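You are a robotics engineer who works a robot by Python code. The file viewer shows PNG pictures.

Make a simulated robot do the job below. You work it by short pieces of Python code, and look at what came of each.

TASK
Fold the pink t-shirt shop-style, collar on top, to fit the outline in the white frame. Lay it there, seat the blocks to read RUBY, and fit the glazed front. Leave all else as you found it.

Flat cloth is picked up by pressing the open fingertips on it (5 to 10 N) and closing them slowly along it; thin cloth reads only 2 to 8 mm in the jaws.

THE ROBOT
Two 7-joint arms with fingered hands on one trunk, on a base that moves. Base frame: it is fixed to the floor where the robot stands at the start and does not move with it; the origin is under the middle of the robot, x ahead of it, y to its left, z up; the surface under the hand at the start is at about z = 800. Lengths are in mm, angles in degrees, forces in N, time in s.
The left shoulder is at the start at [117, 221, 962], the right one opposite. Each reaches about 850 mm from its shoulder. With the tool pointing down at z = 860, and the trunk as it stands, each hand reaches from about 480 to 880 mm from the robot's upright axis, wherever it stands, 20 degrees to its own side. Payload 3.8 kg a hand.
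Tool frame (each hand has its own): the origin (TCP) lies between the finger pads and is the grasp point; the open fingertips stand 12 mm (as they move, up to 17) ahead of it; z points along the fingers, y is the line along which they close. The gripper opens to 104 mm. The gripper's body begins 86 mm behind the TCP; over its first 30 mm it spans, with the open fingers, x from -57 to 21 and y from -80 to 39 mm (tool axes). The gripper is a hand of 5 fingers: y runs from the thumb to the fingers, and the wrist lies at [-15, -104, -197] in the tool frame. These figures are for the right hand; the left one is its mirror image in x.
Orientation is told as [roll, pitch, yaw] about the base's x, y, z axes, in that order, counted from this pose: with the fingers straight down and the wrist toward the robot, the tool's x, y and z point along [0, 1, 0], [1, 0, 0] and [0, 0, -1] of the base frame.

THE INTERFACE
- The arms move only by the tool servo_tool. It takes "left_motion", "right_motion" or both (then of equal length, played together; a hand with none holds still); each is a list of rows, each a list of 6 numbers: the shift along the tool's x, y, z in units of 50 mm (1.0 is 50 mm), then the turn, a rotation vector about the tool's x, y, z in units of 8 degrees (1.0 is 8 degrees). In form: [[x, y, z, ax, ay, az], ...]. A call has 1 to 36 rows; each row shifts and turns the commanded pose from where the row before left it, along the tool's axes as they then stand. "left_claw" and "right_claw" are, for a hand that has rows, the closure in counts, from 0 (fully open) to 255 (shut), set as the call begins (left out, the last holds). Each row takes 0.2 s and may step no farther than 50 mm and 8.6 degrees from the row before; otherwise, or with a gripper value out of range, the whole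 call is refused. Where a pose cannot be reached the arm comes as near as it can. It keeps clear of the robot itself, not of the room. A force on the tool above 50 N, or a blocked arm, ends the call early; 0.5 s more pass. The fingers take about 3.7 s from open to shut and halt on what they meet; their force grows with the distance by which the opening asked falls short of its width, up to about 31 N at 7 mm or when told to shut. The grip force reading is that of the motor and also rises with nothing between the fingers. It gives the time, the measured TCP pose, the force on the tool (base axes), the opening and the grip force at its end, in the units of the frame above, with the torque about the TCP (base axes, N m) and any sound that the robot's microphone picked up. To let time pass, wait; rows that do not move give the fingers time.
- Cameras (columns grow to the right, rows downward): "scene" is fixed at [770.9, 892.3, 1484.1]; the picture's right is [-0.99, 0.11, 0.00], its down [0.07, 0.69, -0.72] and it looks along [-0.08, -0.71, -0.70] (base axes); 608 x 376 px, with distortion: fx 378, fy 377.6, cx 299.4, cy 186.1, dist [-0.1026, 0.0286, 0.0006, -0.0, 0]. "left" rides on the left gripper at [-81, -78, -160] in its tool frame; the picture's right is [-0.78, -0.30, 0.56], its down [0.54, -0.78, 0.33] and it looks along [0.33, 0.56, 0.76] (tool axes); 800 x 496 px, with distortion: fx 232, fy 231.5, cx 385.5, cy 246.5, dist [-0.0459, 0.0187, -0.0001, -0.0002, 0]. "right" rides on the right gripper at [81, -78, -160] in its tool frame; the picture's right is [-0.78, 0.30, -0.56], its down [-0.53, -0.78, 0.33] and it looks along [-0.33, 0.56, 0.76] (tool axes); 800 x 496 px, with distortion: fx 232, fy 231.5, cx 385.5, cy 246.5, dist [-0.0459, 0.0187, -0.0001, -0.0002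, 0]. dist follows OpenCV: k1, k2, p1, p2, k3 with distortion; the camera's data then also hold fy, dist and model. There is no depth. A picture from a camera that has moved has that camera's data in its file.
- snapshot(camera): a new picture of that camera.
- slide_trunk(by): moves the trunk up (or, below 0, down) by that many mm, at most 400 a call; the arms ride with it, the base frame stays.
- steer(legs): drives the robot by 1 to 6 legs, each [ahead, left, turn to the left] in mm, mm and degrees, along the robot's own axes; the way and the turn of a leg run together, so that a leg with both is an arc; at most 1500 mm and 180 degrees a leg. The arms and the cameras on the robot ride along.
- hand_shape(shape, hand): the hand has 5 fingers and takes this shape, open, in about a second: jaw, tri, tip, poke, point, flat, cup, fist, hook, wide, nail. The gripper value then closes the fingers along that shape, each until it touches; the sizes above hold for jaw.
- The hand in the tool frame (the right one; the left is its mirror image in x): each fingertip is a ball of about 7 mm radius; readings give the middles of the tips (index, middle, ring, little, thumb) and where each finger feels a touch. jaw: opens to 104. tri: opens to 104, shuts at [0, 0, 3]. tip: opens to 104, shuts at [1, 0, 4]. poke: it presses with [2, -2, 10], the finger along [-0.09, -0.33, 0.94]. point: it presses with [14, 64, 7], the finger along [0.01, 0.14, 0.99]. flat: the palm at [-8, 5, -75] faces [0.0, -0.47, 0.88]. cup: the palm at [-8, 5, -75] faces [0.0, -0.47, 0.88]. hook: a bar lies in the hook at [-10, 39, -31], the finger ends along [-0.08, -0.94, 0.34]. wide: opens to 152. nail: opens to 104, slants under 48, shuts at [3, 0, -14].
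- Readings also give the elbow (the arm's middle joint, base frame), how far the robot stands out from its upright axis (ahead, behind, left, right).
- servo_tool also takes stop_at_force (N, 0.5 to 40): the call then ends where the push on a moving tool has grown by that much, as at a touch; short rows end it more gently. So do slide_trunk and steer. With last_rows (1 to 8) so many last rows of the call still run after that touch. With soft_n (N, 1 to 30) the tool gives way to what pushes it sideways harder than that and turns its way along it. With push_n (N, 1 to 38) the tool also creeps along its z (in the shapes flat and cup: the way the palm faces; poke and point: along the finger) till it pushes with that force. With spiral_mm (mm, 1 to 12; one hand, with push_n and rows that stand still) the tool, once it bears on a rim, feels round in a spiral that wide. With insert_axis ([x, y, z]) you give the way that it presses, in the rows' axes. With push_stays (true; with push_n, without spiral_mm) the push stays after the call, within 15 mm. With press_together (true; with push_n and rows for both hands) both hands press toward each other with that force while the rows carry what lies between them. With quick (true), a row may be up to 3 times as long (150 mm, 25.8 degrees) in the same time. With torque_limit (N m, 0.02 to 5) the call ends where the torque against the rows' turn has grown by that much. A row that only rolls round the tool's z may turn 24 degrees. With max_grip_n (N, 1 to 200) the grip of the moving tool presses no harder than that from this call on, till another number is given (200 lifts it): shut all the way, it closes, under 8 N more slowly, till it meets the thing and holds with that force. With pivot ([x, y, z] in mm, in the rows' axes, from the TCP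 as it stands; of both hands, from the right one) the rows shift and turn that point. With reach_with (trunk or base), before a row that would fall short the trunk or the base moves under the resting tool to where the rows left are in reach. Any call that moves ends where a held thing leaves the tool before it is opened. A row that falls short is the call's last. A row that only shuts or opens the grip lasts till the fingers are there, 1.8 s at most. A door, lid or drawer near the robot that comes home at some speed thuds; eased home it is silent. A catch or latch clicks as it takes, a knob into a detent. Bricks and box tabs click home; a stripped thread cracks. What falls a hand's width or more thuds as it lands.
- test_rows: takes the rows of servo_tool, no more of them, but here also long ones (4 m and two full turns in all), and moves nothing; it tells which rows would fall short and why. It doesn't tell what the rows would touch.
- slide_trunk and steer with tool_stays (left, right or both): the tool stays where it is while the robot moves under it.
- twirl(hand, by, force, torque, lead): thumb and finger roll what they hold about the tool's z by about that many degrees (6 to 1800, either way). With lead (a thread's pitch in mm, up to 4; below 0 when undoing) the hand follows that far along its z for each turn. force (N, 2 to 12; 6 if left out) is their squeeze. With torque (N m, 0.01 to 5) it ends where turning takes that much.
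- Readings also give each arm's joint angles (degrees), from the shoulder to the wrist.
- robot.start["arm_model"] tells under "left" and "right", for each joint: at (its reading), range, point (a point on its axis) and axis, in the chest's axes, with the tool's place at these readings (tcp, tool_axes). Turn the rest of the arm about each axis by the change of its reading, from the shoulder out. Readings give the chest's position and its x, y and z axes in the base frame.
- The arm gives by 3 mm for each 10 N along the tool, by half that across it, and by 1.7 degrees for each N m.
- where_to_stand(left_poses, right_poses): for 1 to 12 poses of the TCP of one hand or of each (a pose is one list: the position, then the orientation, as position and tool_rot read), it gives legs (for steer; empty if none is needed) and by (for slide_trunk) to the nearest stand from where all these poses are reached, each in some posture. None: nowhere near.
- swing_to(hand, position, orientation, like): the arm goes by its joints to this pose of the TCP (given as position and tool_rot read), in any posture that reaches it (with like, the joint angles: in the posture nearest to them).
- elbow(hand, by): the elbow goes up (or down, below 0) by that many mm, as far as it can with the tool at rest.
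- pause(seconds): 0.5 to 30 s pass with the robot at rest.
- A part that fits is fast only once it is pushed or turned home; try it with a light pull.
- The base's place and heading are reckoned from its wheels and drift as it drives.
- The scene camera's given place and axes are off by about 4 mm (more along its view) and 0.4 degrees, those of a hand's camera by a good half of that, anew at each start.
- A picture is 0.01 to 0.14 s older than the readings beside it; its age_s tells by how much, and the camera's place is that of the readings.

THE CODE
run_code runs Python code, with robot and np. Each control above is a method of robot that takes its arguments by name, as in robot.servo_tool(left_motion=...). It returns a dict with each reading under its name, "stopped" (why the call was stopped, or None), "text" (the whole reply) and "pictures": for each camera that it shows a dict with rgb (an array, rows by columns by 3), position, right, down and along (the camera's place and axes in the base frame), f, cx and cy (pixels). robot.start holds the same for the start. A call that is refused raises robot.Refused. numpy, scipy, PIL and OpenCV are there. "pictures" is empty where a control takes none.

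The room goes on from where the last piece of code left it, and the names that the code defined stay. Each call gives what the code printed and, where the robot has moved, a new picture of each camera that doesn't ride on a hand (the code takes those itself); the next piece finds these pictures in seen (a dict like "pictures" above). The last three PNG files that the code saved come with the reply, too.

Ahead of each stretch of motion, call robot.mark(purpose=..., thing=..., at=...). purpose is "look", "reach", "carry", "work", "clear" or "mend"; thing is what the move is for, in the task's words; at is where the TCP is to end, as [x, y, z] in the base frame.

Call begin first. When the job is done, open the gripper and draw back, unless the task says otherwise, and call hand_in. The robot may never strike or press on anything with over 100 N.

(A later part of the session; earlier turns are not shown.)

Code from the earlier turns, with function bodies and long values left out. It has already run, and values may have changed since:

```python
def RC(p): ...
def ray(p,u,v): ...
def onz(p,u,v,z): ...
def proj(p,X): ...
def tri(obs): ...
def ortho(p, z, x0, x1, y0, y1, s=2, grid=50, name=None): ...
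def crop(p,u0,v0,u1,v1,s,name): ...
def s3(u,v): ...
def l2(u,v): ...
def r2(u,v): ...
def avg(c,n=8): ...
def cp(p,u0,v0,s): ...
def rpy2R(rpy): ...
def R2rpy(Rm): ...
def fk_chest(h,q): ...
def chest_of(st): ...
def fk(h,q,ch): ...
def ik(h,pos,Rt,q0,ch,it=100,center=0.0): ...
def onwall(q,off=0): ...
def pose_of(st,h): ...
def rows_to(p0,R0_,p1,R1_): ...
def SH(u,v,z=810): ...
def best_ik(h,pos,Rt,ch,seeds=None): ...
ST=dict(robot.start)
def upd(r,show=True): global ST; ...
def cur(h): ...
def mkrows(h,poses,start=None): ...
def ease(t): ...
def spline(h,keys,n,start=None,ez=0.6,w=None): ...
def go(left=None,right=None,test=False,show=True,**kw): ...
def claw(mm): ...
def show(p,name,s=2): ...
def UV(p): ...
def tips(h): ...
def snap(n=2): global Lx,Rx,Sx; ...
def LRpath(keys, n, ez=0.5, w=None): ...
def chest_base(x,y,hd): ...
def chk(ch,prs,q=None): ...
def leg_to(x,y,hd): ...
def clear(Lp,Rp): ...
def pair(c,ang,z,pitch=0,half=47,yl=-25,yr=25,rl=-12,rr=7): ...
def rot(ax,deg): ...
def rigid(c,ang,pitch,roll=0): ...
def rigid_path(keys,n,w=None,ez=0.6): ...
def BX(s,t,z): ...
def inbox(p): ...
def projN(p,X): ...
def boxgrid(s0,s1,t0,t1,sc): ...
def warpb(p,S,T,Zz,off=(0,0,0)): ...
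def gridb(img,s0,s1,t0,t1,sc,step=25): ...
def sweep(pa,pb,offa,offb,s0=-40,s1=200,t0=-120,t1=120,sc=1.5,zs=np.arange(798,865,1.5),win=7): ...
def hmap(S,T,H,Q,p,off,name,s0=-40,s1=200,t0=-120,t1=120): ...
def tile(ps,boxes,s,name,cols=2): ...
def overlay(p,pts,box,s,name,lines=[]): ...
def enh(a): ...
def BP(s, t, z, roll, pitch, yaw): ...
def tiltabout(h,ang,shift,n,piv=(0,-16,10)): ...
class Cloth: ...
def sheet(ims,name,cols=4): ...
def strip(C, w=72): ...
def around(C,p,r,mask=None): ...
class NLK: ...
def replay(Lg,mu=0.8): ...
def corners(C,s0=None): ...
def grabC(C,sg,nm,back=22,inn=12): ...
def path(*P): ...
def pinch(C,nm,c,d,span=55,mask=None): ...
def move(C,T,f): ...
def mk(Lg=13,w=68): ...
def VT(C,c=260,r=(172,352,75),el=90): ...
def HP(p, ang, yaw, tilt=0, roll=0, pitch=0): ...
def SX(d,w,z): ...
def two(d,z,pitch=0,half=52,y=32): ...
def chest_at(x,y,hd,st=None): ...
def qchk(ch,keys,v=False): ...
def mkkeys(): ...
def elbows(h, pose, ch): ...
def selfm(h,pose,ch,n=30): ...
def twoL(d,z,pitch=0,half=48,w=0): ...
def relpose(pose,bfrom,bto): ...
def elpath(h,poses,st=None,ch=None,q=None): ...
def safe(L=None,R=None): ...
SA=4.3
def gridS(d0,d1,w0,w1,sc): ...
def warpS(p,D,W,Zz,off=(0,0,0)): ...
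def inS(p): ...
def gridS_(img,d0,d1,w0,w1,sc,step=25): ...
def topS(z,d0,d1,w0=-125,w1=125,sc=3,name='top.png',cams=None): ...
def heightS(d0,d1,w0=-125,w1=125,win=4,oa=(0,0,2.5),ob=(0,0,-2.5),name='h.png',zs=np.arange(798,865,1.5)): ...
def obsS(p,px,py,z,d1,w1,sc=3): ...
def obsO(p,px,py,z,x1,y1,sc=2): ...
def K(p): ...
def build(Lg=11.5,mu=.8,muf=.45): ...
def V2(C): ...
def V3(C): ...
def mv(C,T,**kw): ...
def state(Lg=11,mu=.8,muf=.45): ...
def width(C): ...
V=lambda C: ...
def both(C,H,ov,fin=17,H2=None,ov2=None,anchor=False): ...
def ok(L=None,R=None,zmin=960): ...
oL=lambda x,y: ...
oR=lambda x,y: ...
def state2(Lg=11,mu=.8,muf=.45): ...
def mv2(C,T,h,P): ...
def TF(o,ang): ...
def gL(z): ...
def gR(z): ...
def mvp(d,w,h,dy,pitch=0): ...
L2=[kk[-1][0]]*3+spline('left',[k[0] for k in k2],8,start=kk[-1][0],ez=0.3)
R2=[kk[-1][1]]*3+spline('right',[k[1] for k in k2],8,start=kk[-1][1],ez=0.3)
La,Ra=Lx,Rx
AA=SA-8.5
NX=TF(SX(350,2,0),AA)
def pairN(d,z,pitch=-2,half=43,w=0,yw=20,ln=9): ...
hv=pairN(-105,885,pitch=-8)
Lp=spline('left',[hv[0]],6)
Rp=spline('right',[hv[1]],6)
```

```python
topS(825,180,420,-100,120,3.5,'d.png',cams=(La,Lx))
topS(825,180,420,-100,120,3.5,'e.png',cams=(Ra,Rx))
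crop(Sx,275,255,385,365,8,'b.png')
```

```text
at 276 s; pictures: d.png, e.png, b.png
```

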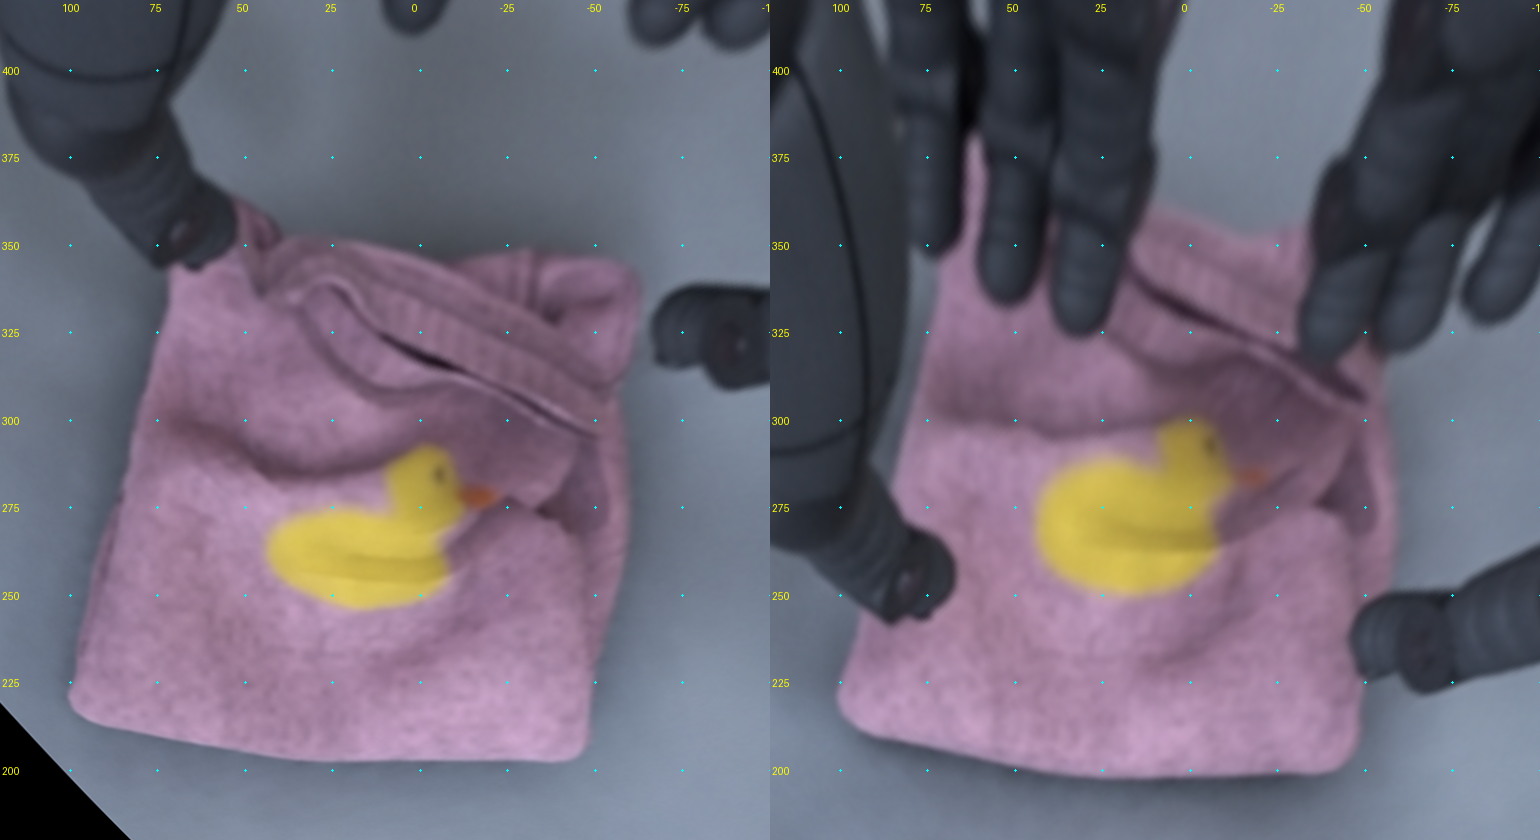

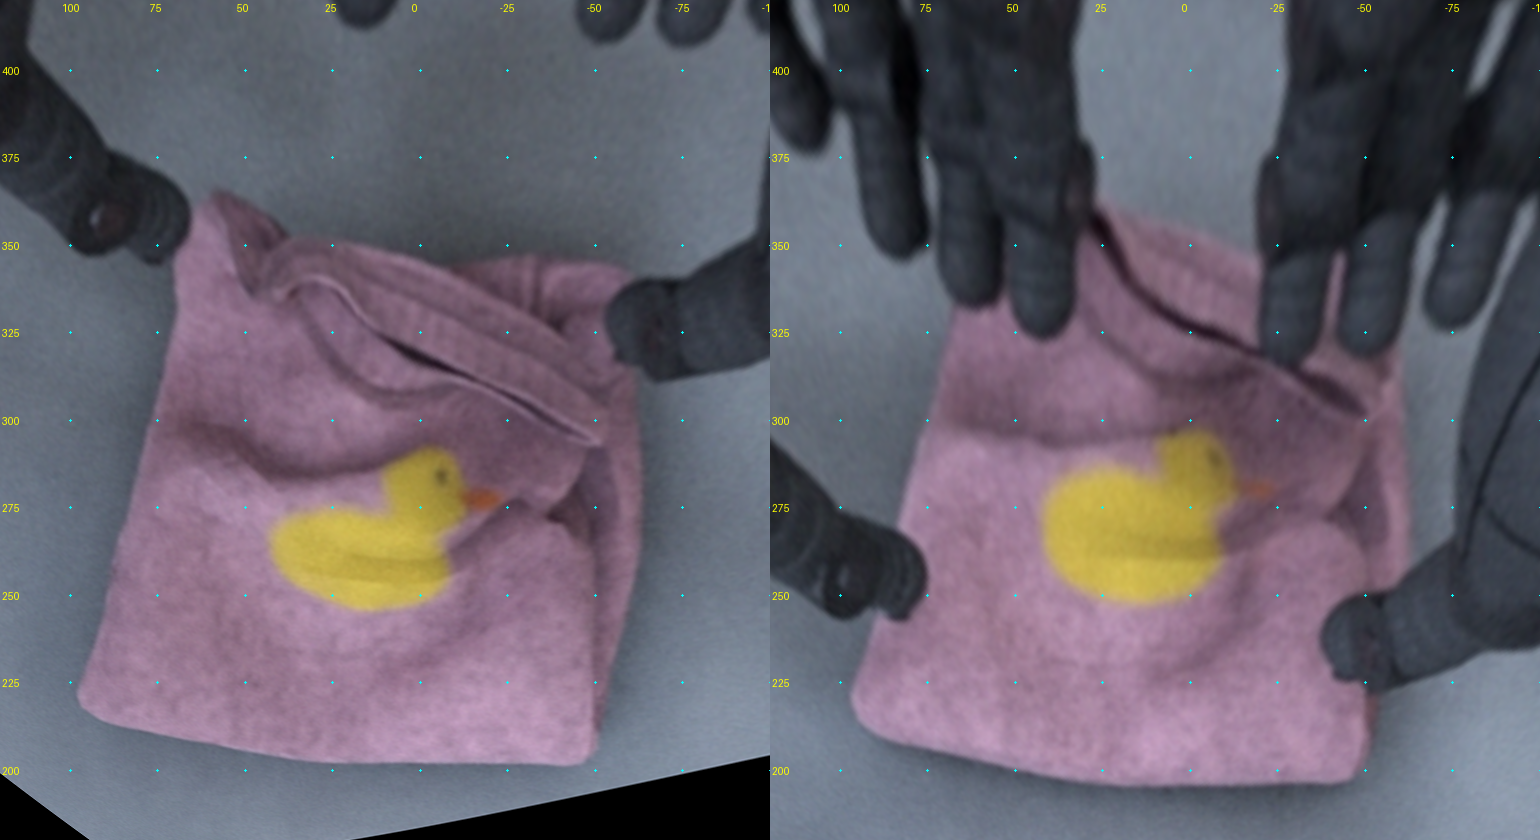

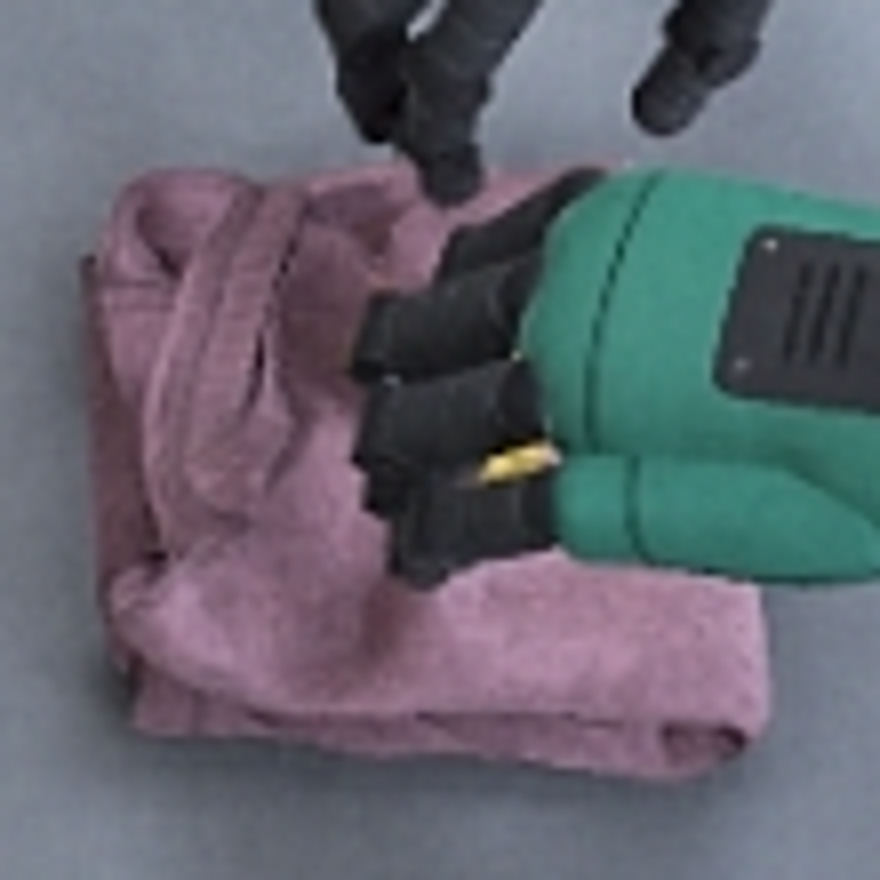

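```python
F=(('Rtip',(598,436),(1366,403),(602,442),(1368,418)),('eye',(440,475),(1212,445),(442,477),(1215,457)),('beak',(497,495),(1268,474),(500,498),(1274,488)),('slit',(425,358),(1175,302),(420,355),(1190,322)),('ducktail',(267,553),(1035,522),(270,550),(1042,527)),('ducktop',(340,508),(1115,457),(340,508),(1115,467)),('duckbot',(365,608),(1135,595),(370,610),(1140,604)),('notch',(537,510),(1312,508),(548,515),(1322,518)),('hingeR',(580,755),(1345,765),(590,760),(1360,778)),('hingeL',(70,700),(838,695),(80,698),(852,700)))
for nm,a,b,c,d in F:
    X,res=tri([obsS(La,a[0],a[1],825,420,120,3.5),obsS(Lx,b[0]-770,b[1],825,420,120,3.5)]); Y,res2=tri([obsS(Ra,c[0],c[1],825,420,120,3.5),obsS(Rx,d[0]-770,d[1],825,420,120,3.5)]); print(nm,inS(X),res,inS(Y),res2)
for h in ('left','right'):
    p,R=cur(h); print([inS(p+R@np.array(t)) for t in ST[h+'_fingertips']])
```

```text
Rtip [291.7 -43.  840.9] [0.6, 0.6] [290.9 -47.8 836.5] [0.8, 0.8]
eye [281.6  -2.  839.4] [0.1, 0.1] [281.8  -5.7 834.6] [0.3, 0.3]
beak [276.9 -18.5 835.4] [0.1, 0.1] [276.8 -22.5 830. ] [0.5, 0.5]
slit [309.    7.9 851.1] [2.8, 2.8] [313.3   1.1 839.9] [0.2, 0.2]
ducktail [260.6  44.9 840.2] [0.3, 0.3] [261.5  41.2 836.3] [0.3, 0.3]
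ducktop [271.4  25.7 848.5] [0.5, 0.5] [271.7  21.6 844. ] [0.6, 0.6]
duckbot [246.1  16.9 831.7] [0.1, 0.1] [245.6  14.3 828.1] [0.0, 0.0]
notch [274.1 -33.7 825.9] [0.6, 0.6] [273.1 -37.5 823.5] [0.6, 0.6]
hingeR [203.5 -47.6 819.2] [0.6, 0.6] [201.4 -51.5 814.8] [0.2, 0.2]
hingeL [220.2  99.8 827.7] [0.3, 0.3] [220.5  97.2 824. ] [0.3, 0.3]
[array([274.8,  40.3, 889.6]), array([281.8,  55. , 888.9]), array([290.2,  69.3, 891. ]), array([298.4,  85. , 900.9]), array([224.5,  74.7, 878.9])]
[array([268.6, -12. , 883.1]), array([271.1, -28.9, 882.8]), array([274.9, -45.7, 885.3]), array([278.1, -62.4, 894.7]), array([212.7, -30. , 873.5])]
at 276 s; pictures: none, as the robot has not moved
```

```python
def byThumb(h,d,w,z,pitch,gap=44):
    sg=1 if h=='left' else -1
    R=HP([0,0,0],AA,-20*sg,0,-9*sg,pitch)[1]
    return (SX(d,w,z)-R@np.array([0,-(gap/2+7),2.5]),R)
kR=[byThumb('right',245,-34,850,-20),byThumb('right',272,-38,829,-26),byThumb('right',320,-45,828,-26),byThumb('right',362,-51,826,-24)]
kL=[byThumb('left',258,72,862,-20),byThumb('left',287,68,843,-26),byThumb('left',335,61,840,-26),byThumb('left',377,55,836,-24)]
wts=[45,35,48,42]
Lp=spline('left',kL,16,w=wts,ez=0.4); Rp=spline('right',kR,16,w=wts,ez=0.4)
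ok(Lp,Rp); print(clear(Lp,Rp))
for k in kR: print(inS(k[0]),inS(k[0]+k[1]@np.array([-11,29,4])))
```

```text
left err 0.0 lowest elbow [259. 796. 911.] max y 811.0 end [321. 736. 920.] q end [101.  26. -64.  61.  85. -42. -17.] max q4 95.0
right err 0.0 lowest elbow [ 494.  134. 1026.] max y 134.0 end [ 494.  134. 1026.] q end [ 127.   21. -109.   81.   43.  -54.   82.] max q4 103.0
hands 38
NOT OK
[38, 39, 40, 41, 42, 42, 43, 42, 42, 42, 42, 42, 42, 42, 41, 41]
[270.4 -28.3 863.1] [300.6 -32.6 869.9]
[295.9 -32.1 844.6] [325.2 -36.2 854.5]
[343.9 -39.1 843.6] [373.2 -43.2 853.5]
[386.4 -45.1 840.8] [416.1 -49.4 849.7]
at 276 s; pictures: none, as the robot has not moved
```

```python
robot.mark(purpose='work',thing='pink t-shirt (brush the collar flat)',at=list(map(float,(kL[-1][0]+kR[-1][0])/2)))
r=go(Lp,Rp)
snap(2)
topS(825,180,430,-100,120,3.5,'d.png',cams=(Lx,Rx))
crop(Sx,255,255,385,365,7,'b.png')
```

```text
t 279.3 stopped: None
  left [794.7, 588.7, 850.7] [0.3, -25.8, -26.6] F [-0.1, -0.1, -0.4] gap 43.9 gf 0.0 el [321.9, 735.0, 915.9] q [100.1, 25.7, -62.2, 61.2, 84.5, -42.4, -17.4]
  right [788.6, 502.2, 840.4] [-0.6, -25.3, 18.1] F [-1.2, 0.2, 1.0] gap 44.2 gf 0.1 el [491.8, 137.9, 1033.7] q [129.3, 20.5, -111.3, 81.1, 44.3, -52.7, 83.2]
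 extra {"left joints allow a turn about the tool's z of": [30.0, -110.0], "right joints allow a turn about the tool's z of": [80.0, -30.0], 'stops so far': 1}
at 279 s; pictures: scene, d.png, b.png
```

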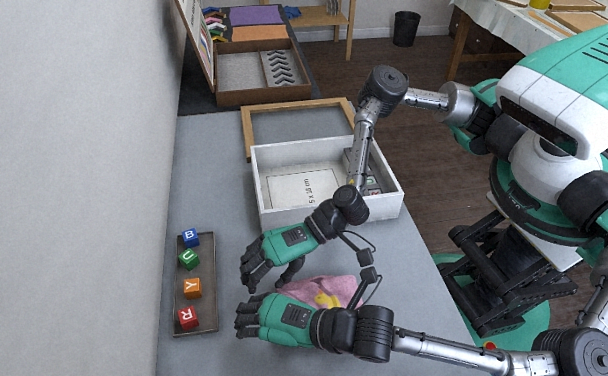

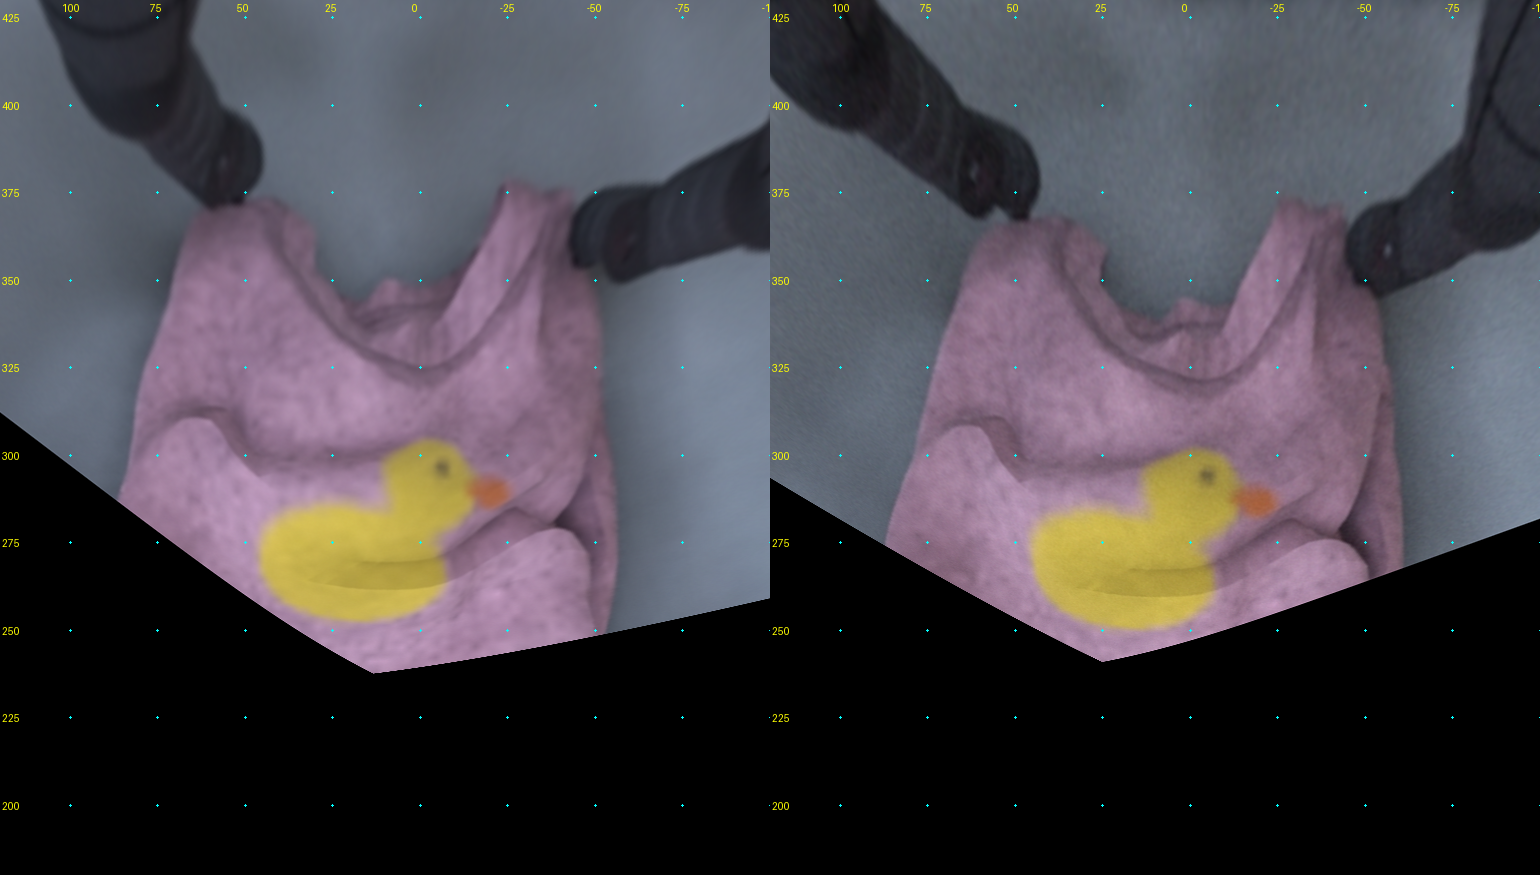

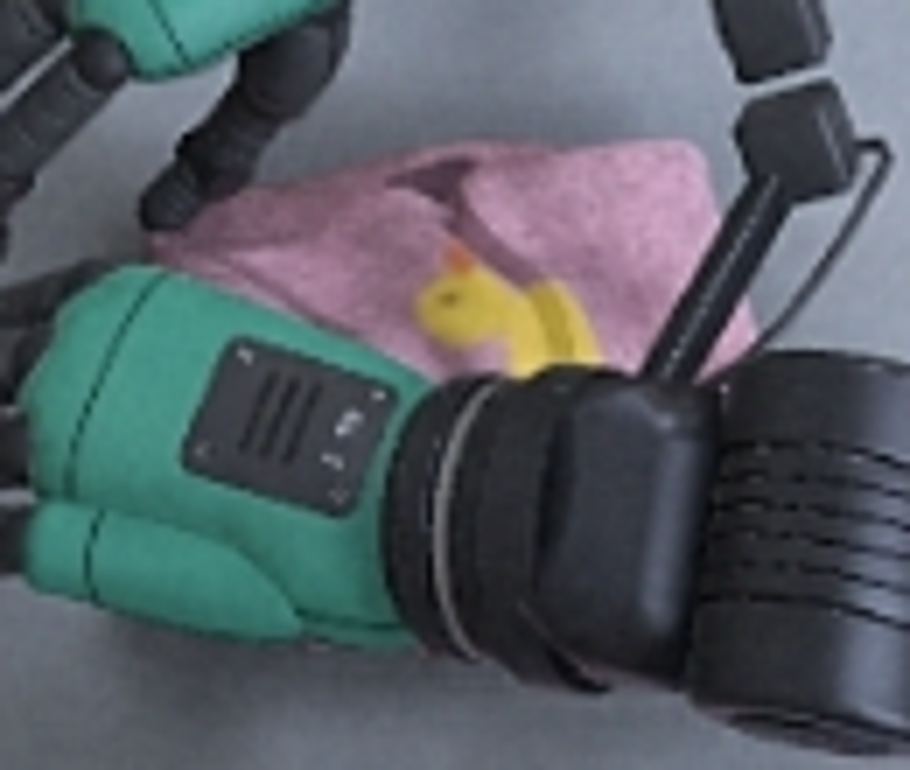

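```python
hv=pairN(-42,880,pitch=-2,half=44)
up=[(cur(h)[0]+np.array([-4,0,34]),cur(h)[1]) for h in ('left','right')]
Lp=spline('left',[up[0],hv[0]],8); Rp=spline('right',[up[1],hv[1]],8)
safe(Lp,Rp)
robot.mark(purpose='reach',thing='pink t-shirt (open end of the folded shirt)',at=list(map(float,NX(-40,0,822))))
La,Ra=Lx,Rx
r=go(Lp,Rp,left_claw=claw(46),right_claw=claw(46))
snap(2)
topS(820,180,430,-100,120,3.5,'d.png',cams=(Lx,Rx))
crop(Sx,255,255,385,365,7,'b.png')
```

```text
left err 0.0 lowest elbow [323. 735. 924.] max y 751.0 end [314. 751. 960.] q end [109.  30. -65.  67.  88. -69.  -3.] max q4 67.0
right err 0.0 lowest elbow [ 491.  137. 1041.] max y 137.0 end [ 479.  126. 1074.] q end [ 138.   22. -107.   84.   78.  -60.   71.] max q4 84.0
hands 40
t 281.5 stopped: None
  left [710.5, 592.8, 883.5] [-7.3, -4.8, -23.6] F [-0.2, -0.2, -0.2] gap 45.5 gf 0.1 el [312.9, 751.1, 961.1] q [109.7, 29.6, -65.5, 67.0, 87.7, -68.9, -2.4]
  right [703.2, 504.6, 878.0] [7.9, -5.2, 15.6] F [-0.8, 0.2, 0.7] gap 47.2 gf 0.1 el [485.1, 122.2, 1057.0] q [133.8, 23.4, -101.8, 84.9, 74.0, -63.3, 70.8]
 extra {"left joints allow a turn about the tool's z of": [40.0, -110.0], "right joints allow a turn about the tool's z of": [80.0, -100.0], 'stops so far': 1}
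at 281 s; pictures: scene, d.png, b.png
```

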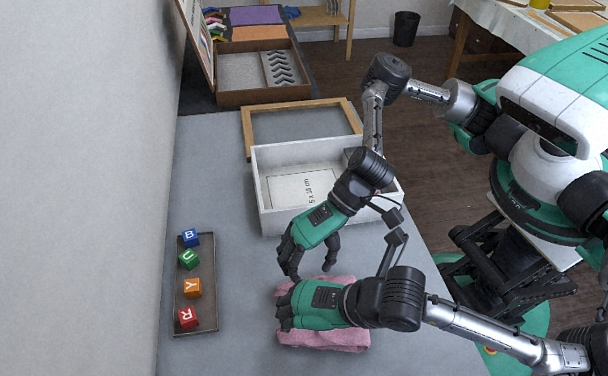

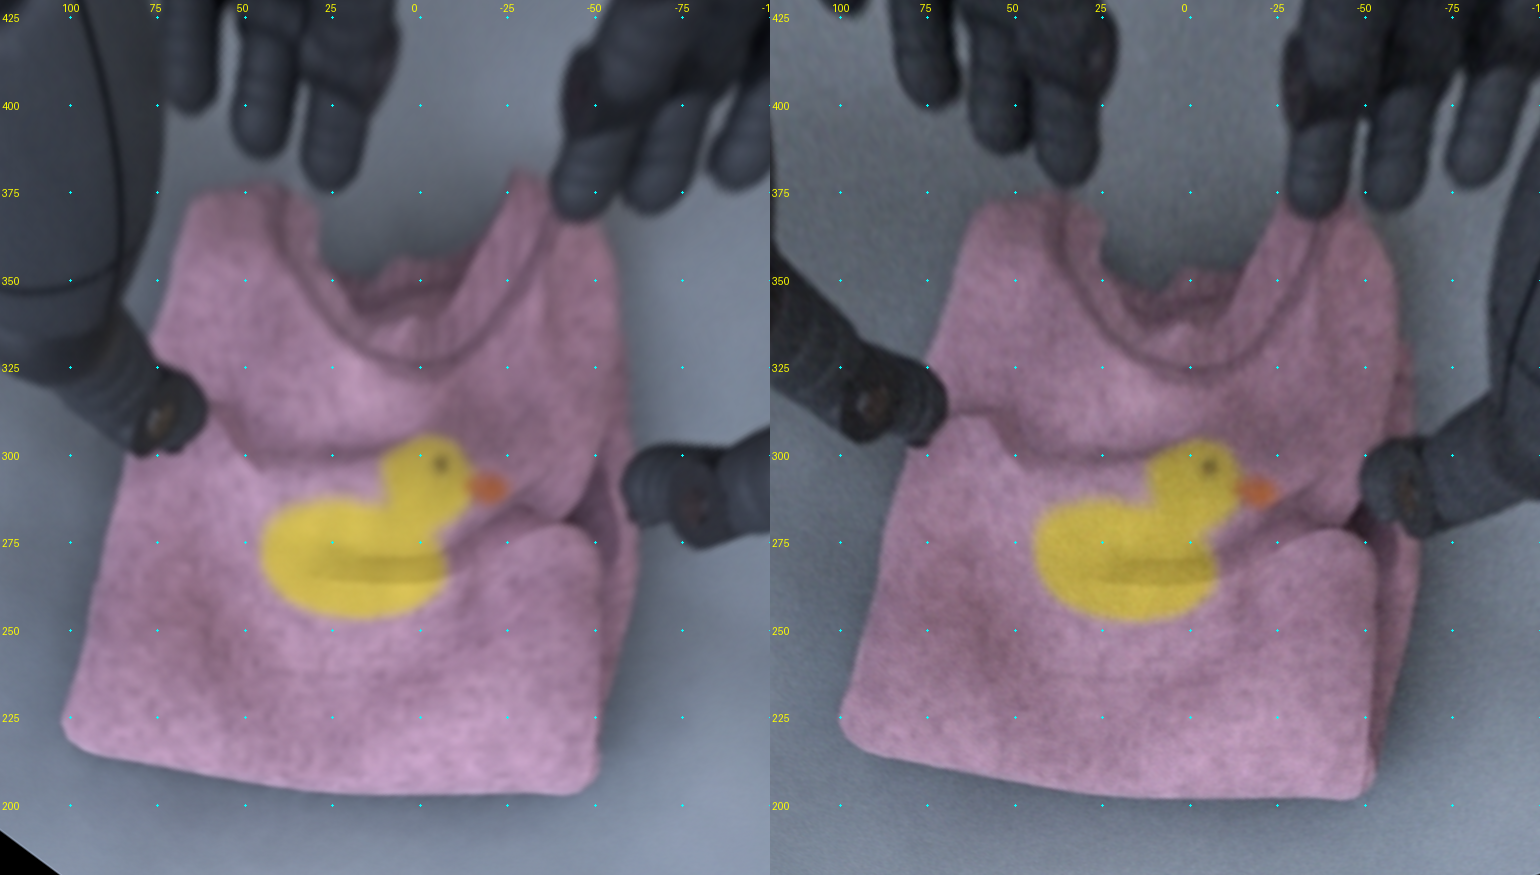

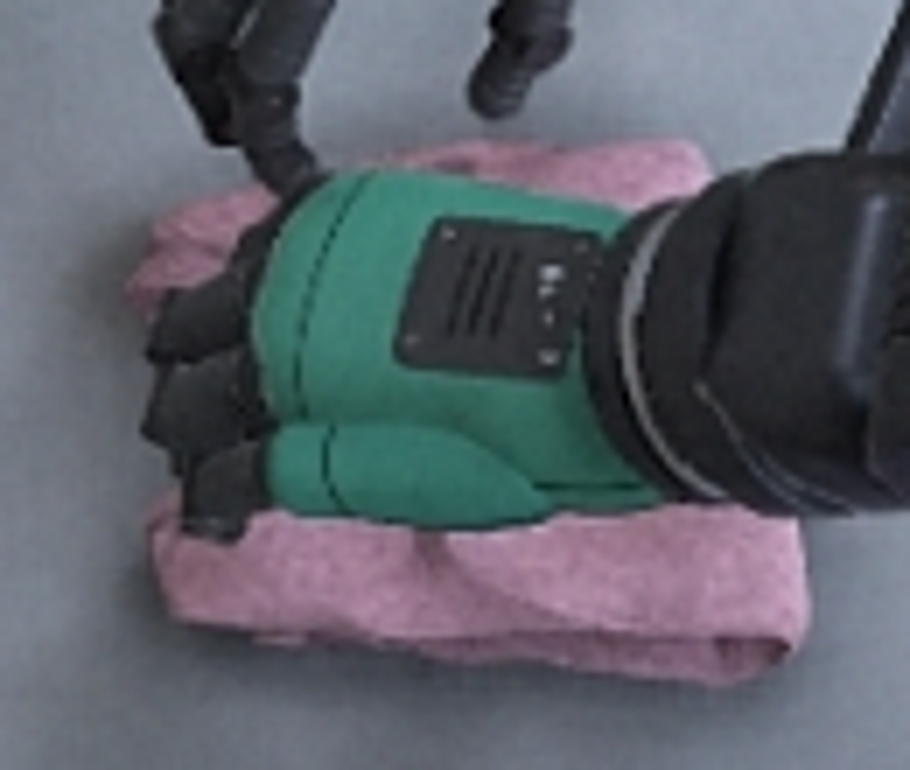

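```python
topS(825,300,400,-70,80,6,'d.png',cams=(La,Ra))
topS(825,300,400,-70,80,6,'e.png',cams=(Lx,Rx))
```

```text
at 281 s; pictures: d.png, e.png
```

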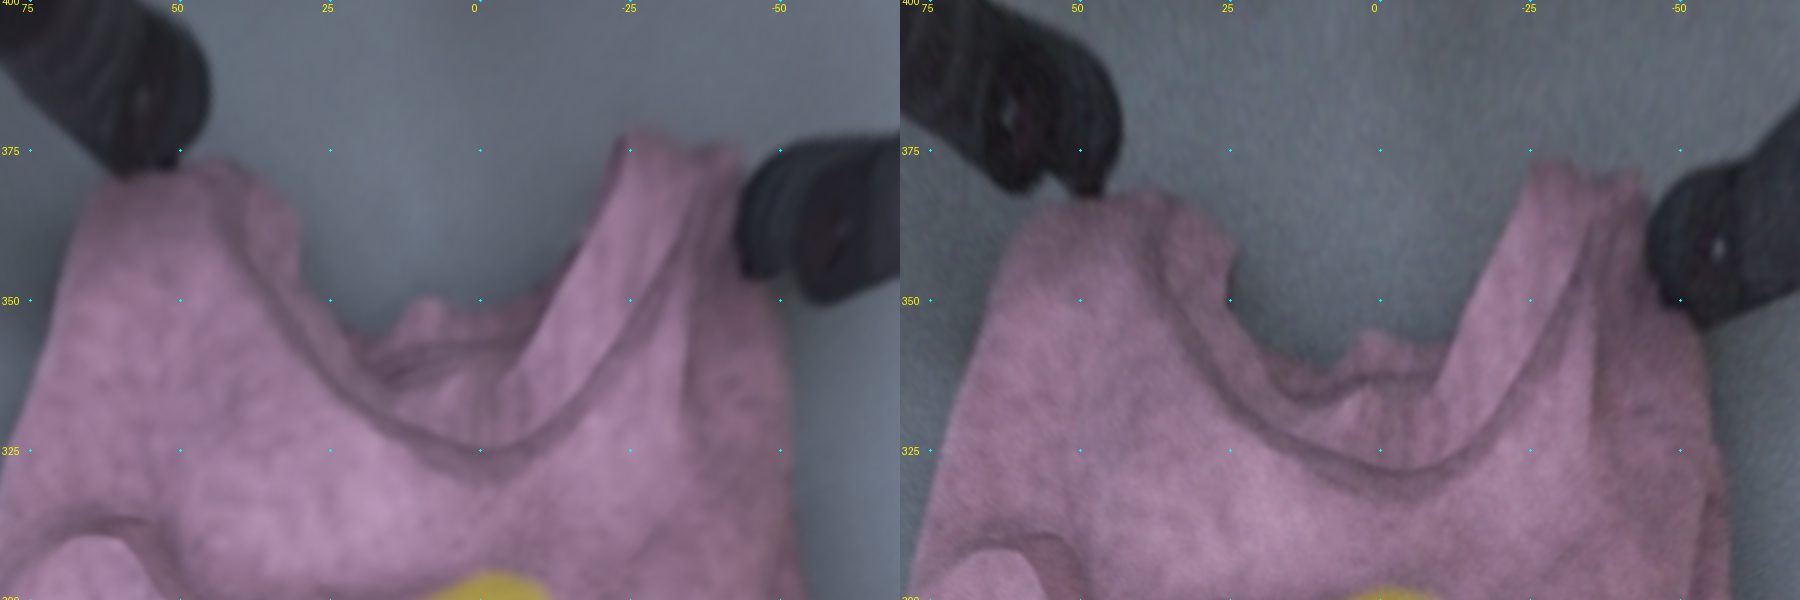

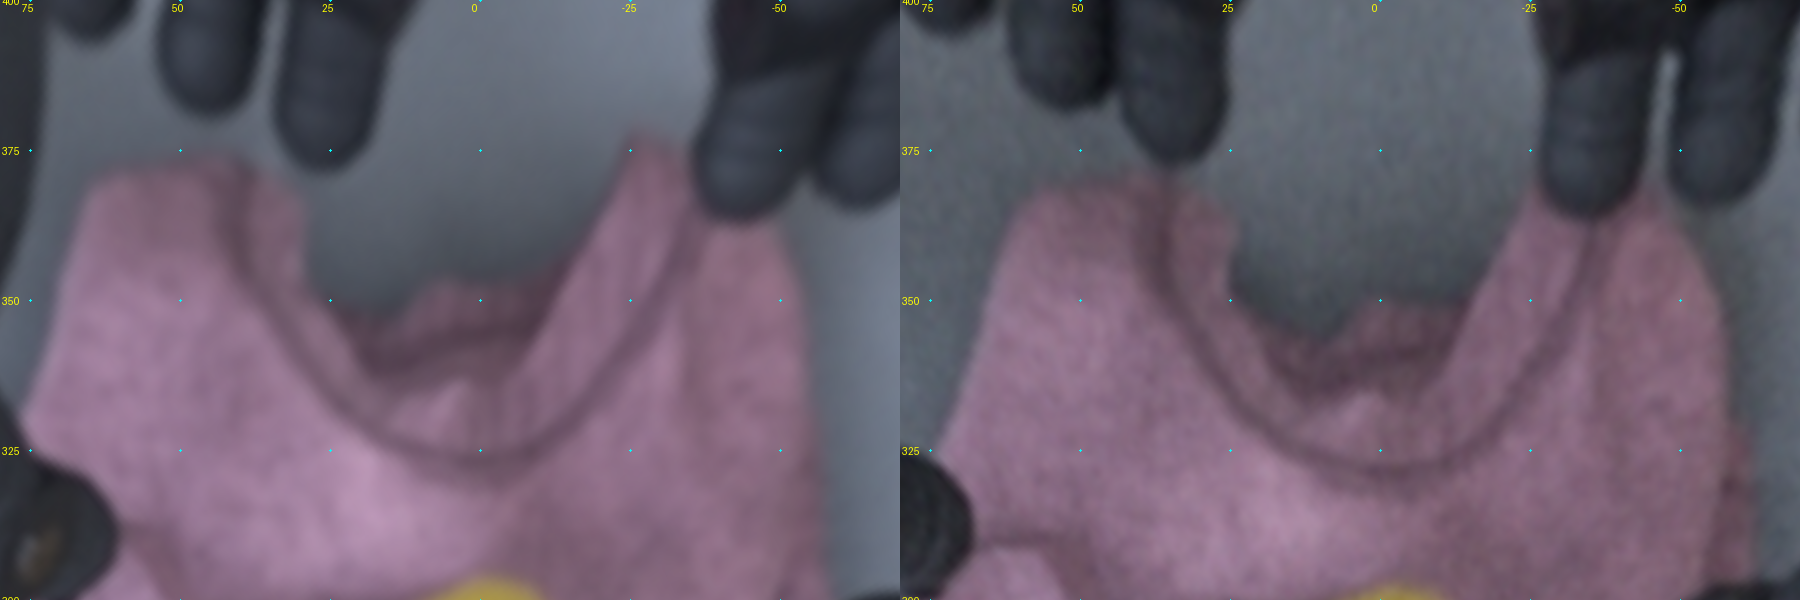

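```python
g=pairN(-45,826,pitch=-1,half=47.5,w=2); m=pairN(-45,850,pitch=-1,half=47.5,w=2)
Lp=spline('left',[m[0],g[0]],6); Rp=spline('right',[m[1],g[1]],6)
if ok(Lp,Rp):
    r=go(Lp,Rp,left_claw=claw(59),right_claw=claw(59))
    r=go([cur('left')]*5,[cur('right')]*5,push_n=7)
    snap(2)
    topS(812,180,430,-100,120,3.5,'d.png',cams=(Lx,Rx))
    crop(Sx,255,255,385,365,7,'b.png')
    for h in ('left','right'):
        p,R=cur(h); print([inS(p+R@np.array(t)) for t in ST[h+'_fingertips']])
```

```text
left err 0.0 lowest elbow [306. 758. 935.] max y 758.0 end [306. 758. 935.] q end [104.  31. -66.  69.  87. -65.  -4.] max q4 69.0
right err 0.0 lowest elbow [ 492.  120. 1036.] max y 121.0 end [ 492.  120. 1036.] q end [ 129.   24. -104.   87.   70.  -60.   75.] max q4 87.0
hands 41
NOT OK
at 281 s; pictures: none, as the robot has not moved
```

```python
print(clear(Lp,Rp))
r=go(Lp,Rp,left_claw=claw(59),right_claw=claw(59))
r=go([cur('left')]*5,[cur('right')]*5,push_n=7)
snap(2)
topS(812,180,430,-100,120,3.5,'d.png',cams=(Lx,Rx))
crop(Sx,255,255,385,365,7,'b.png')
for h in ('left','right'):
    p,R=cur(h); print([inS(p+R@np.array(t)) for t in ST[h+'_fingertips']])
```

```text
[41, 45, 47, 47, 47, 47]
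t 283.2 stopped: None
  left [707.3, 598.1, 829.1] [-8.1, -4.0, -24.0] F [-0.1, 0.1, 0.8] gap 57.1 gf 0.0 el [305.2, 758.8, 937.9] q [104.5, 31.7, -67.2, 68.9, 87.9, -64.6, -4.1]
  right [701.0, 503.8, 823.0] [8.3, -4.0, 15.6] F [-1.2, 0.1, 1.2] gap 58.7 gf 0.1 el [490.0, 121.1, 1039.9] q [130.2, 23.8, -105.6, 86.9, 70.3, -59.0, 75.0]
 extra {"left joints allow a turn about the tool's z of": [40.0, -120.0], "right joints allow a turn about the tool's z of": [80.0, -110.0], 'stops so far': 1}
t 284.9 stopped: None
  left [707.2, 596.7, 823.5] [-8.4, -3.9, -24.0] F [0.3, 0.8, 4.6] gap 59.1 gf 0.0 el [306.0, 758.0, 935.0] q [103.9, 31.4, -67.1, 68.7, 87.8, -64.2, -4.3]
  right [700.5, 504.5, 817.7] [8.3, -3.9, 15.6] F [-0.6, -0.2, 4.9] gap 59.7 gf 0.0 el [491.2, 122.0, 1037.2] q [129.5, 23.6, -105.7, 86.8, 69.8, -58.8, 75.3]
 extra {'left_mean force': [0.12, 0.37, 2.95], 'right_mean force': [-0.87, 0.02, 2.9], "left joints allow a turn about the tool's z of": [40.0, -120.0], "right joints allow a turn about the tool's z of": [80.0, -110.0], 'stops so far': 1}
[array([340.8,  33.1, 822.7]), array([349.8,  47.6, 820.4]), array([357.4,  60.9, 822.6]), array([367.8,  76.4, 831.9]), array([279.5,  73.7, 818.5])]
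[array([333.7, -22.1, 818. ]), array([337.2, -37.8, 814. ]), array([340.4, -55.7, 816.3]), array([344.7, -70.4, 826.3]), array([261.4, -41.7, 812.3])]
at 285 s; pictures: scene, d.png, b.png
```

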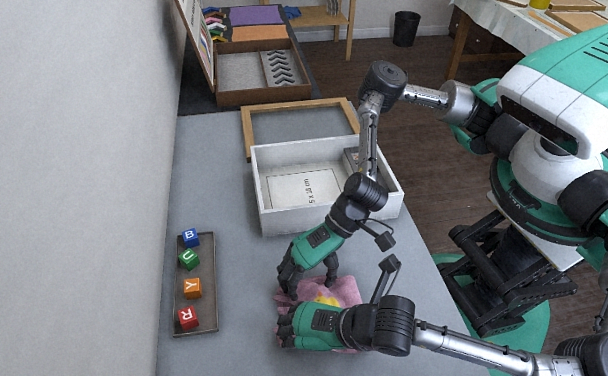

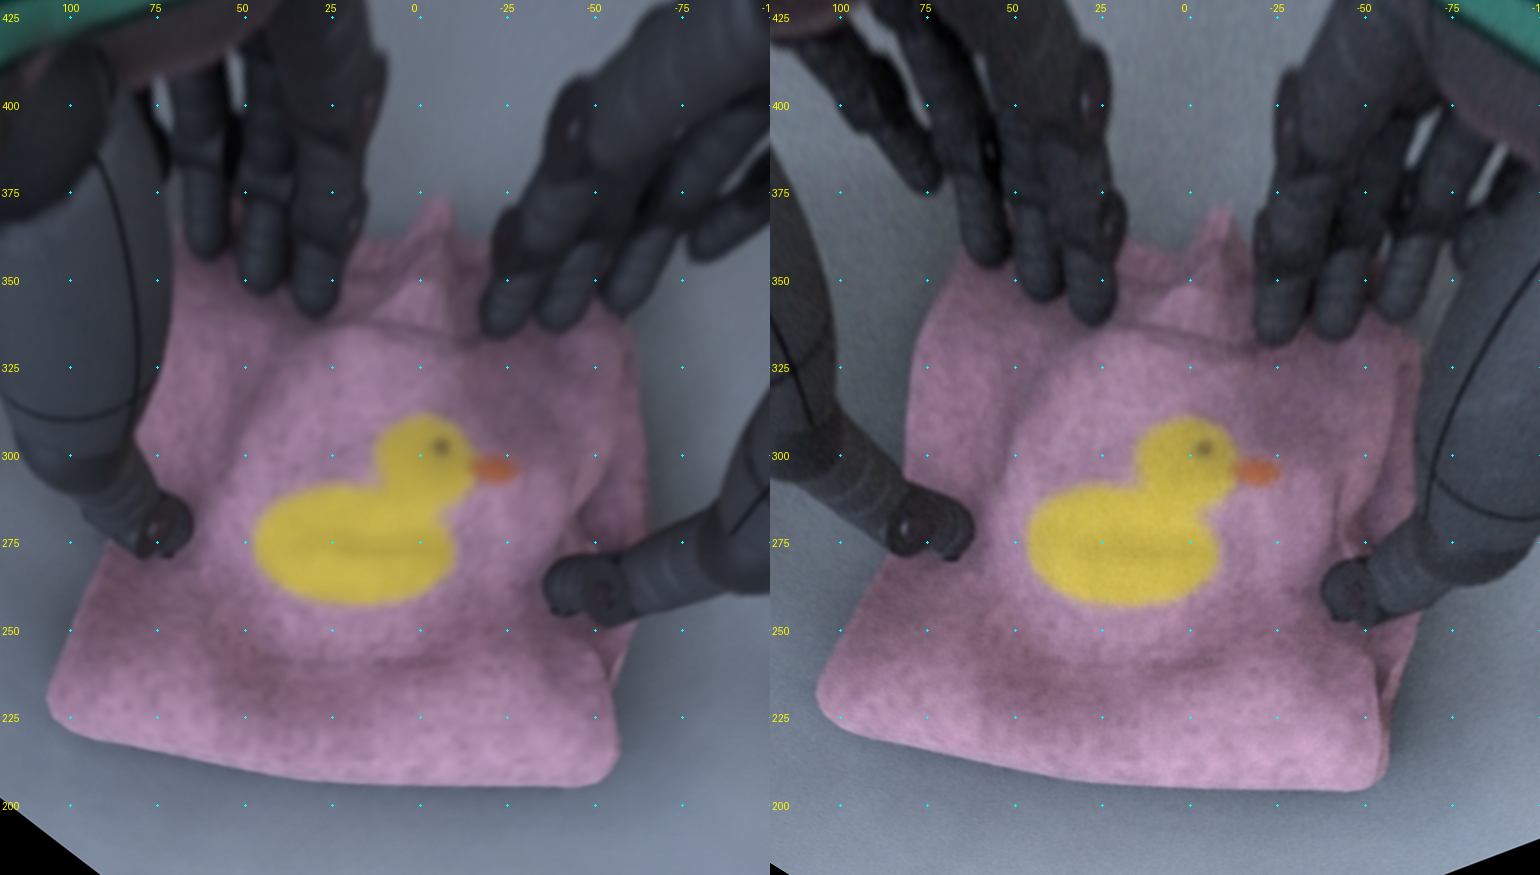

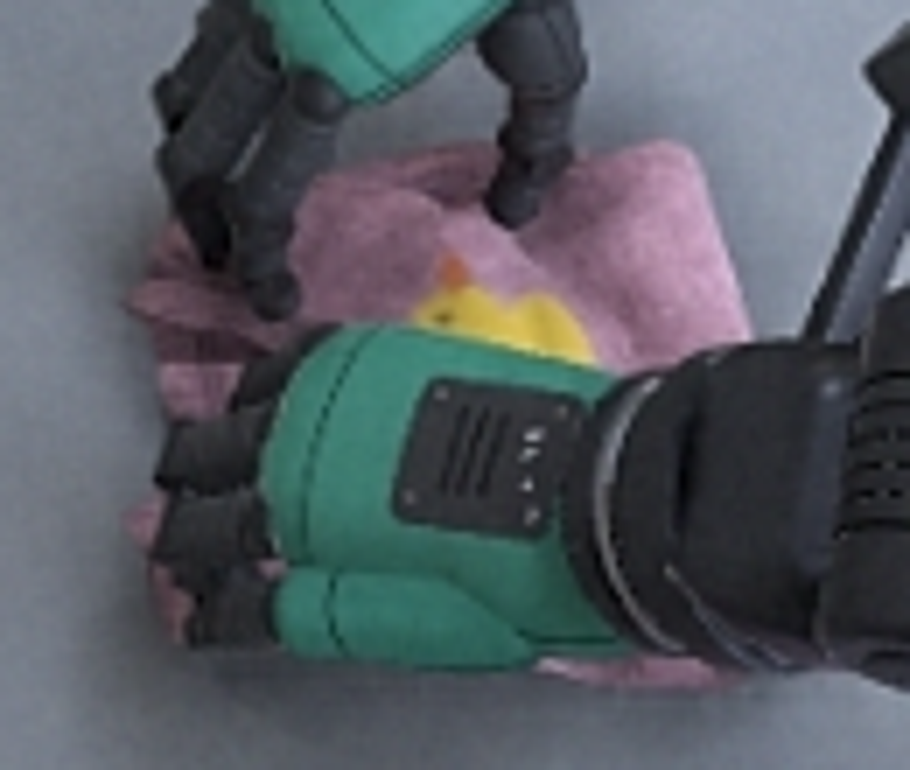

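```python
robot.mark(purpose='work',thing='pink t-shirt (pinch all layers)',at=list(map(float,NX(-45,2,822))))
r=go([cur('left')]*12,[cur('right')]*12,push_n=7,left_claw=255,right_claw=255)
print(ST['left_fingertips'],ST['right_fingertips'])
snap(1); crop(Sx,255,255,385,365,6,'b.png')
pl,Rl=cur('left'); pr,Rr=cur('right')
Lp=spline('left',[(pl+[-8,0,75],Rl)],6); Rp=spline('right',[(pr+[-8,0,75],Rr)],6)
safe(Lp,Rp)
robot.mark(purpose='carry',thing='pink t-shirt',at=list(map(float,BX(115,0,825))))
r=go(Lp,Rp)
snap(2)
tile([Lx,Rx],[(260,200,540,440)]*2,3,'a.png',2)
crop(Sx,255,235,405,365,6,'c.png')
```

```text
t 290.1 stopped: None
  left [706.5, 595.0, 823.9] [-8.5, -4.3, -24.1] F [-0.4, -0.7, 7.2] gap 0.0 gf 30.7 el [304.9, 758.0, 933.1] q [103.5, 31.6, -66.9, 69.1, 87.7, -63.9, -4.3]
  right [700.3, 505.6, 817.5] [8.4, -4.4, 15.5] F [-0.2, 1.1, 7.0] gap 0.0 gf 30.6 el [491.1, 122.9, 1035.9] q [129.4, 23.5, -105.7, 86.9, 69.1, -58.6, 75.9]
 extra {'left_mean force': [-0.38, -0.74, 7.06], 'right_mean force': [-0.53, 1.59, 7.58], "left joints allow a turn about the tool's z of": [40.0, -120.0], "right joints allow a turn about the tool's z of": [80.0, -110.0], 'stops so far': 1}
[[-4.8, 2.6, 4.3], [9.2, 2.5, 5.0], [27.7, 0.6, 0.0], [42.8, 2.3, -12.7], [-2.3, -17.8, 3.3]] [[5.7, 5.5, 5.1], [-10.7, 4.4, 5.3], [-27.6, -1.6, -0.2], [-41.8, 2.0, -11.8], [0.8, -15.3, 3.1]]
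left err 0.0 lowest elbow [304. 758. 937.] max y 758.0 end [308. 755. 968.] q end [111.  31. -65.  67.  90. -71.  -3.] max q4 69.0
right err 0.0 lowest elbow [ 489.  122. 1040.] max y 122.0 end [ 479.  121. 1068.] q end [ 136.   23. -102.   85.   77.  -64.   71.] max q4 87.0
hands 45
t 292.9 stopped: None
  left [699.5, 595.8, 892.4] [-8.6, -4.1, -24.0] F [-0.1, -0.9, -0.4] gap 0.0 gf 30.6 el [309.9, 756.0, 961.0] q [109.6, 30.6, -63.9, 68.1, 88.7, -71.3, -2.3]
  right [693.4, 506.2, 888.2] [8.3, -4.1, 15.6] F [-1.0, 0.5, 0.5] gap 0.0 gf 31.0 el [482.1, 122.0, 1064.0] q [135.1, 23.3, -101.4, 85.3, 76.5, -64.5, 70.5]
 extra {"left joints allow a turn about the tool's z of": [40.0, -110.0], "right joints allow a turn about the tool's z of": [80.0, -100.0], 'stops so far': 1}
at 293 s; pictures: scene, b.png, a.png, c.png
```

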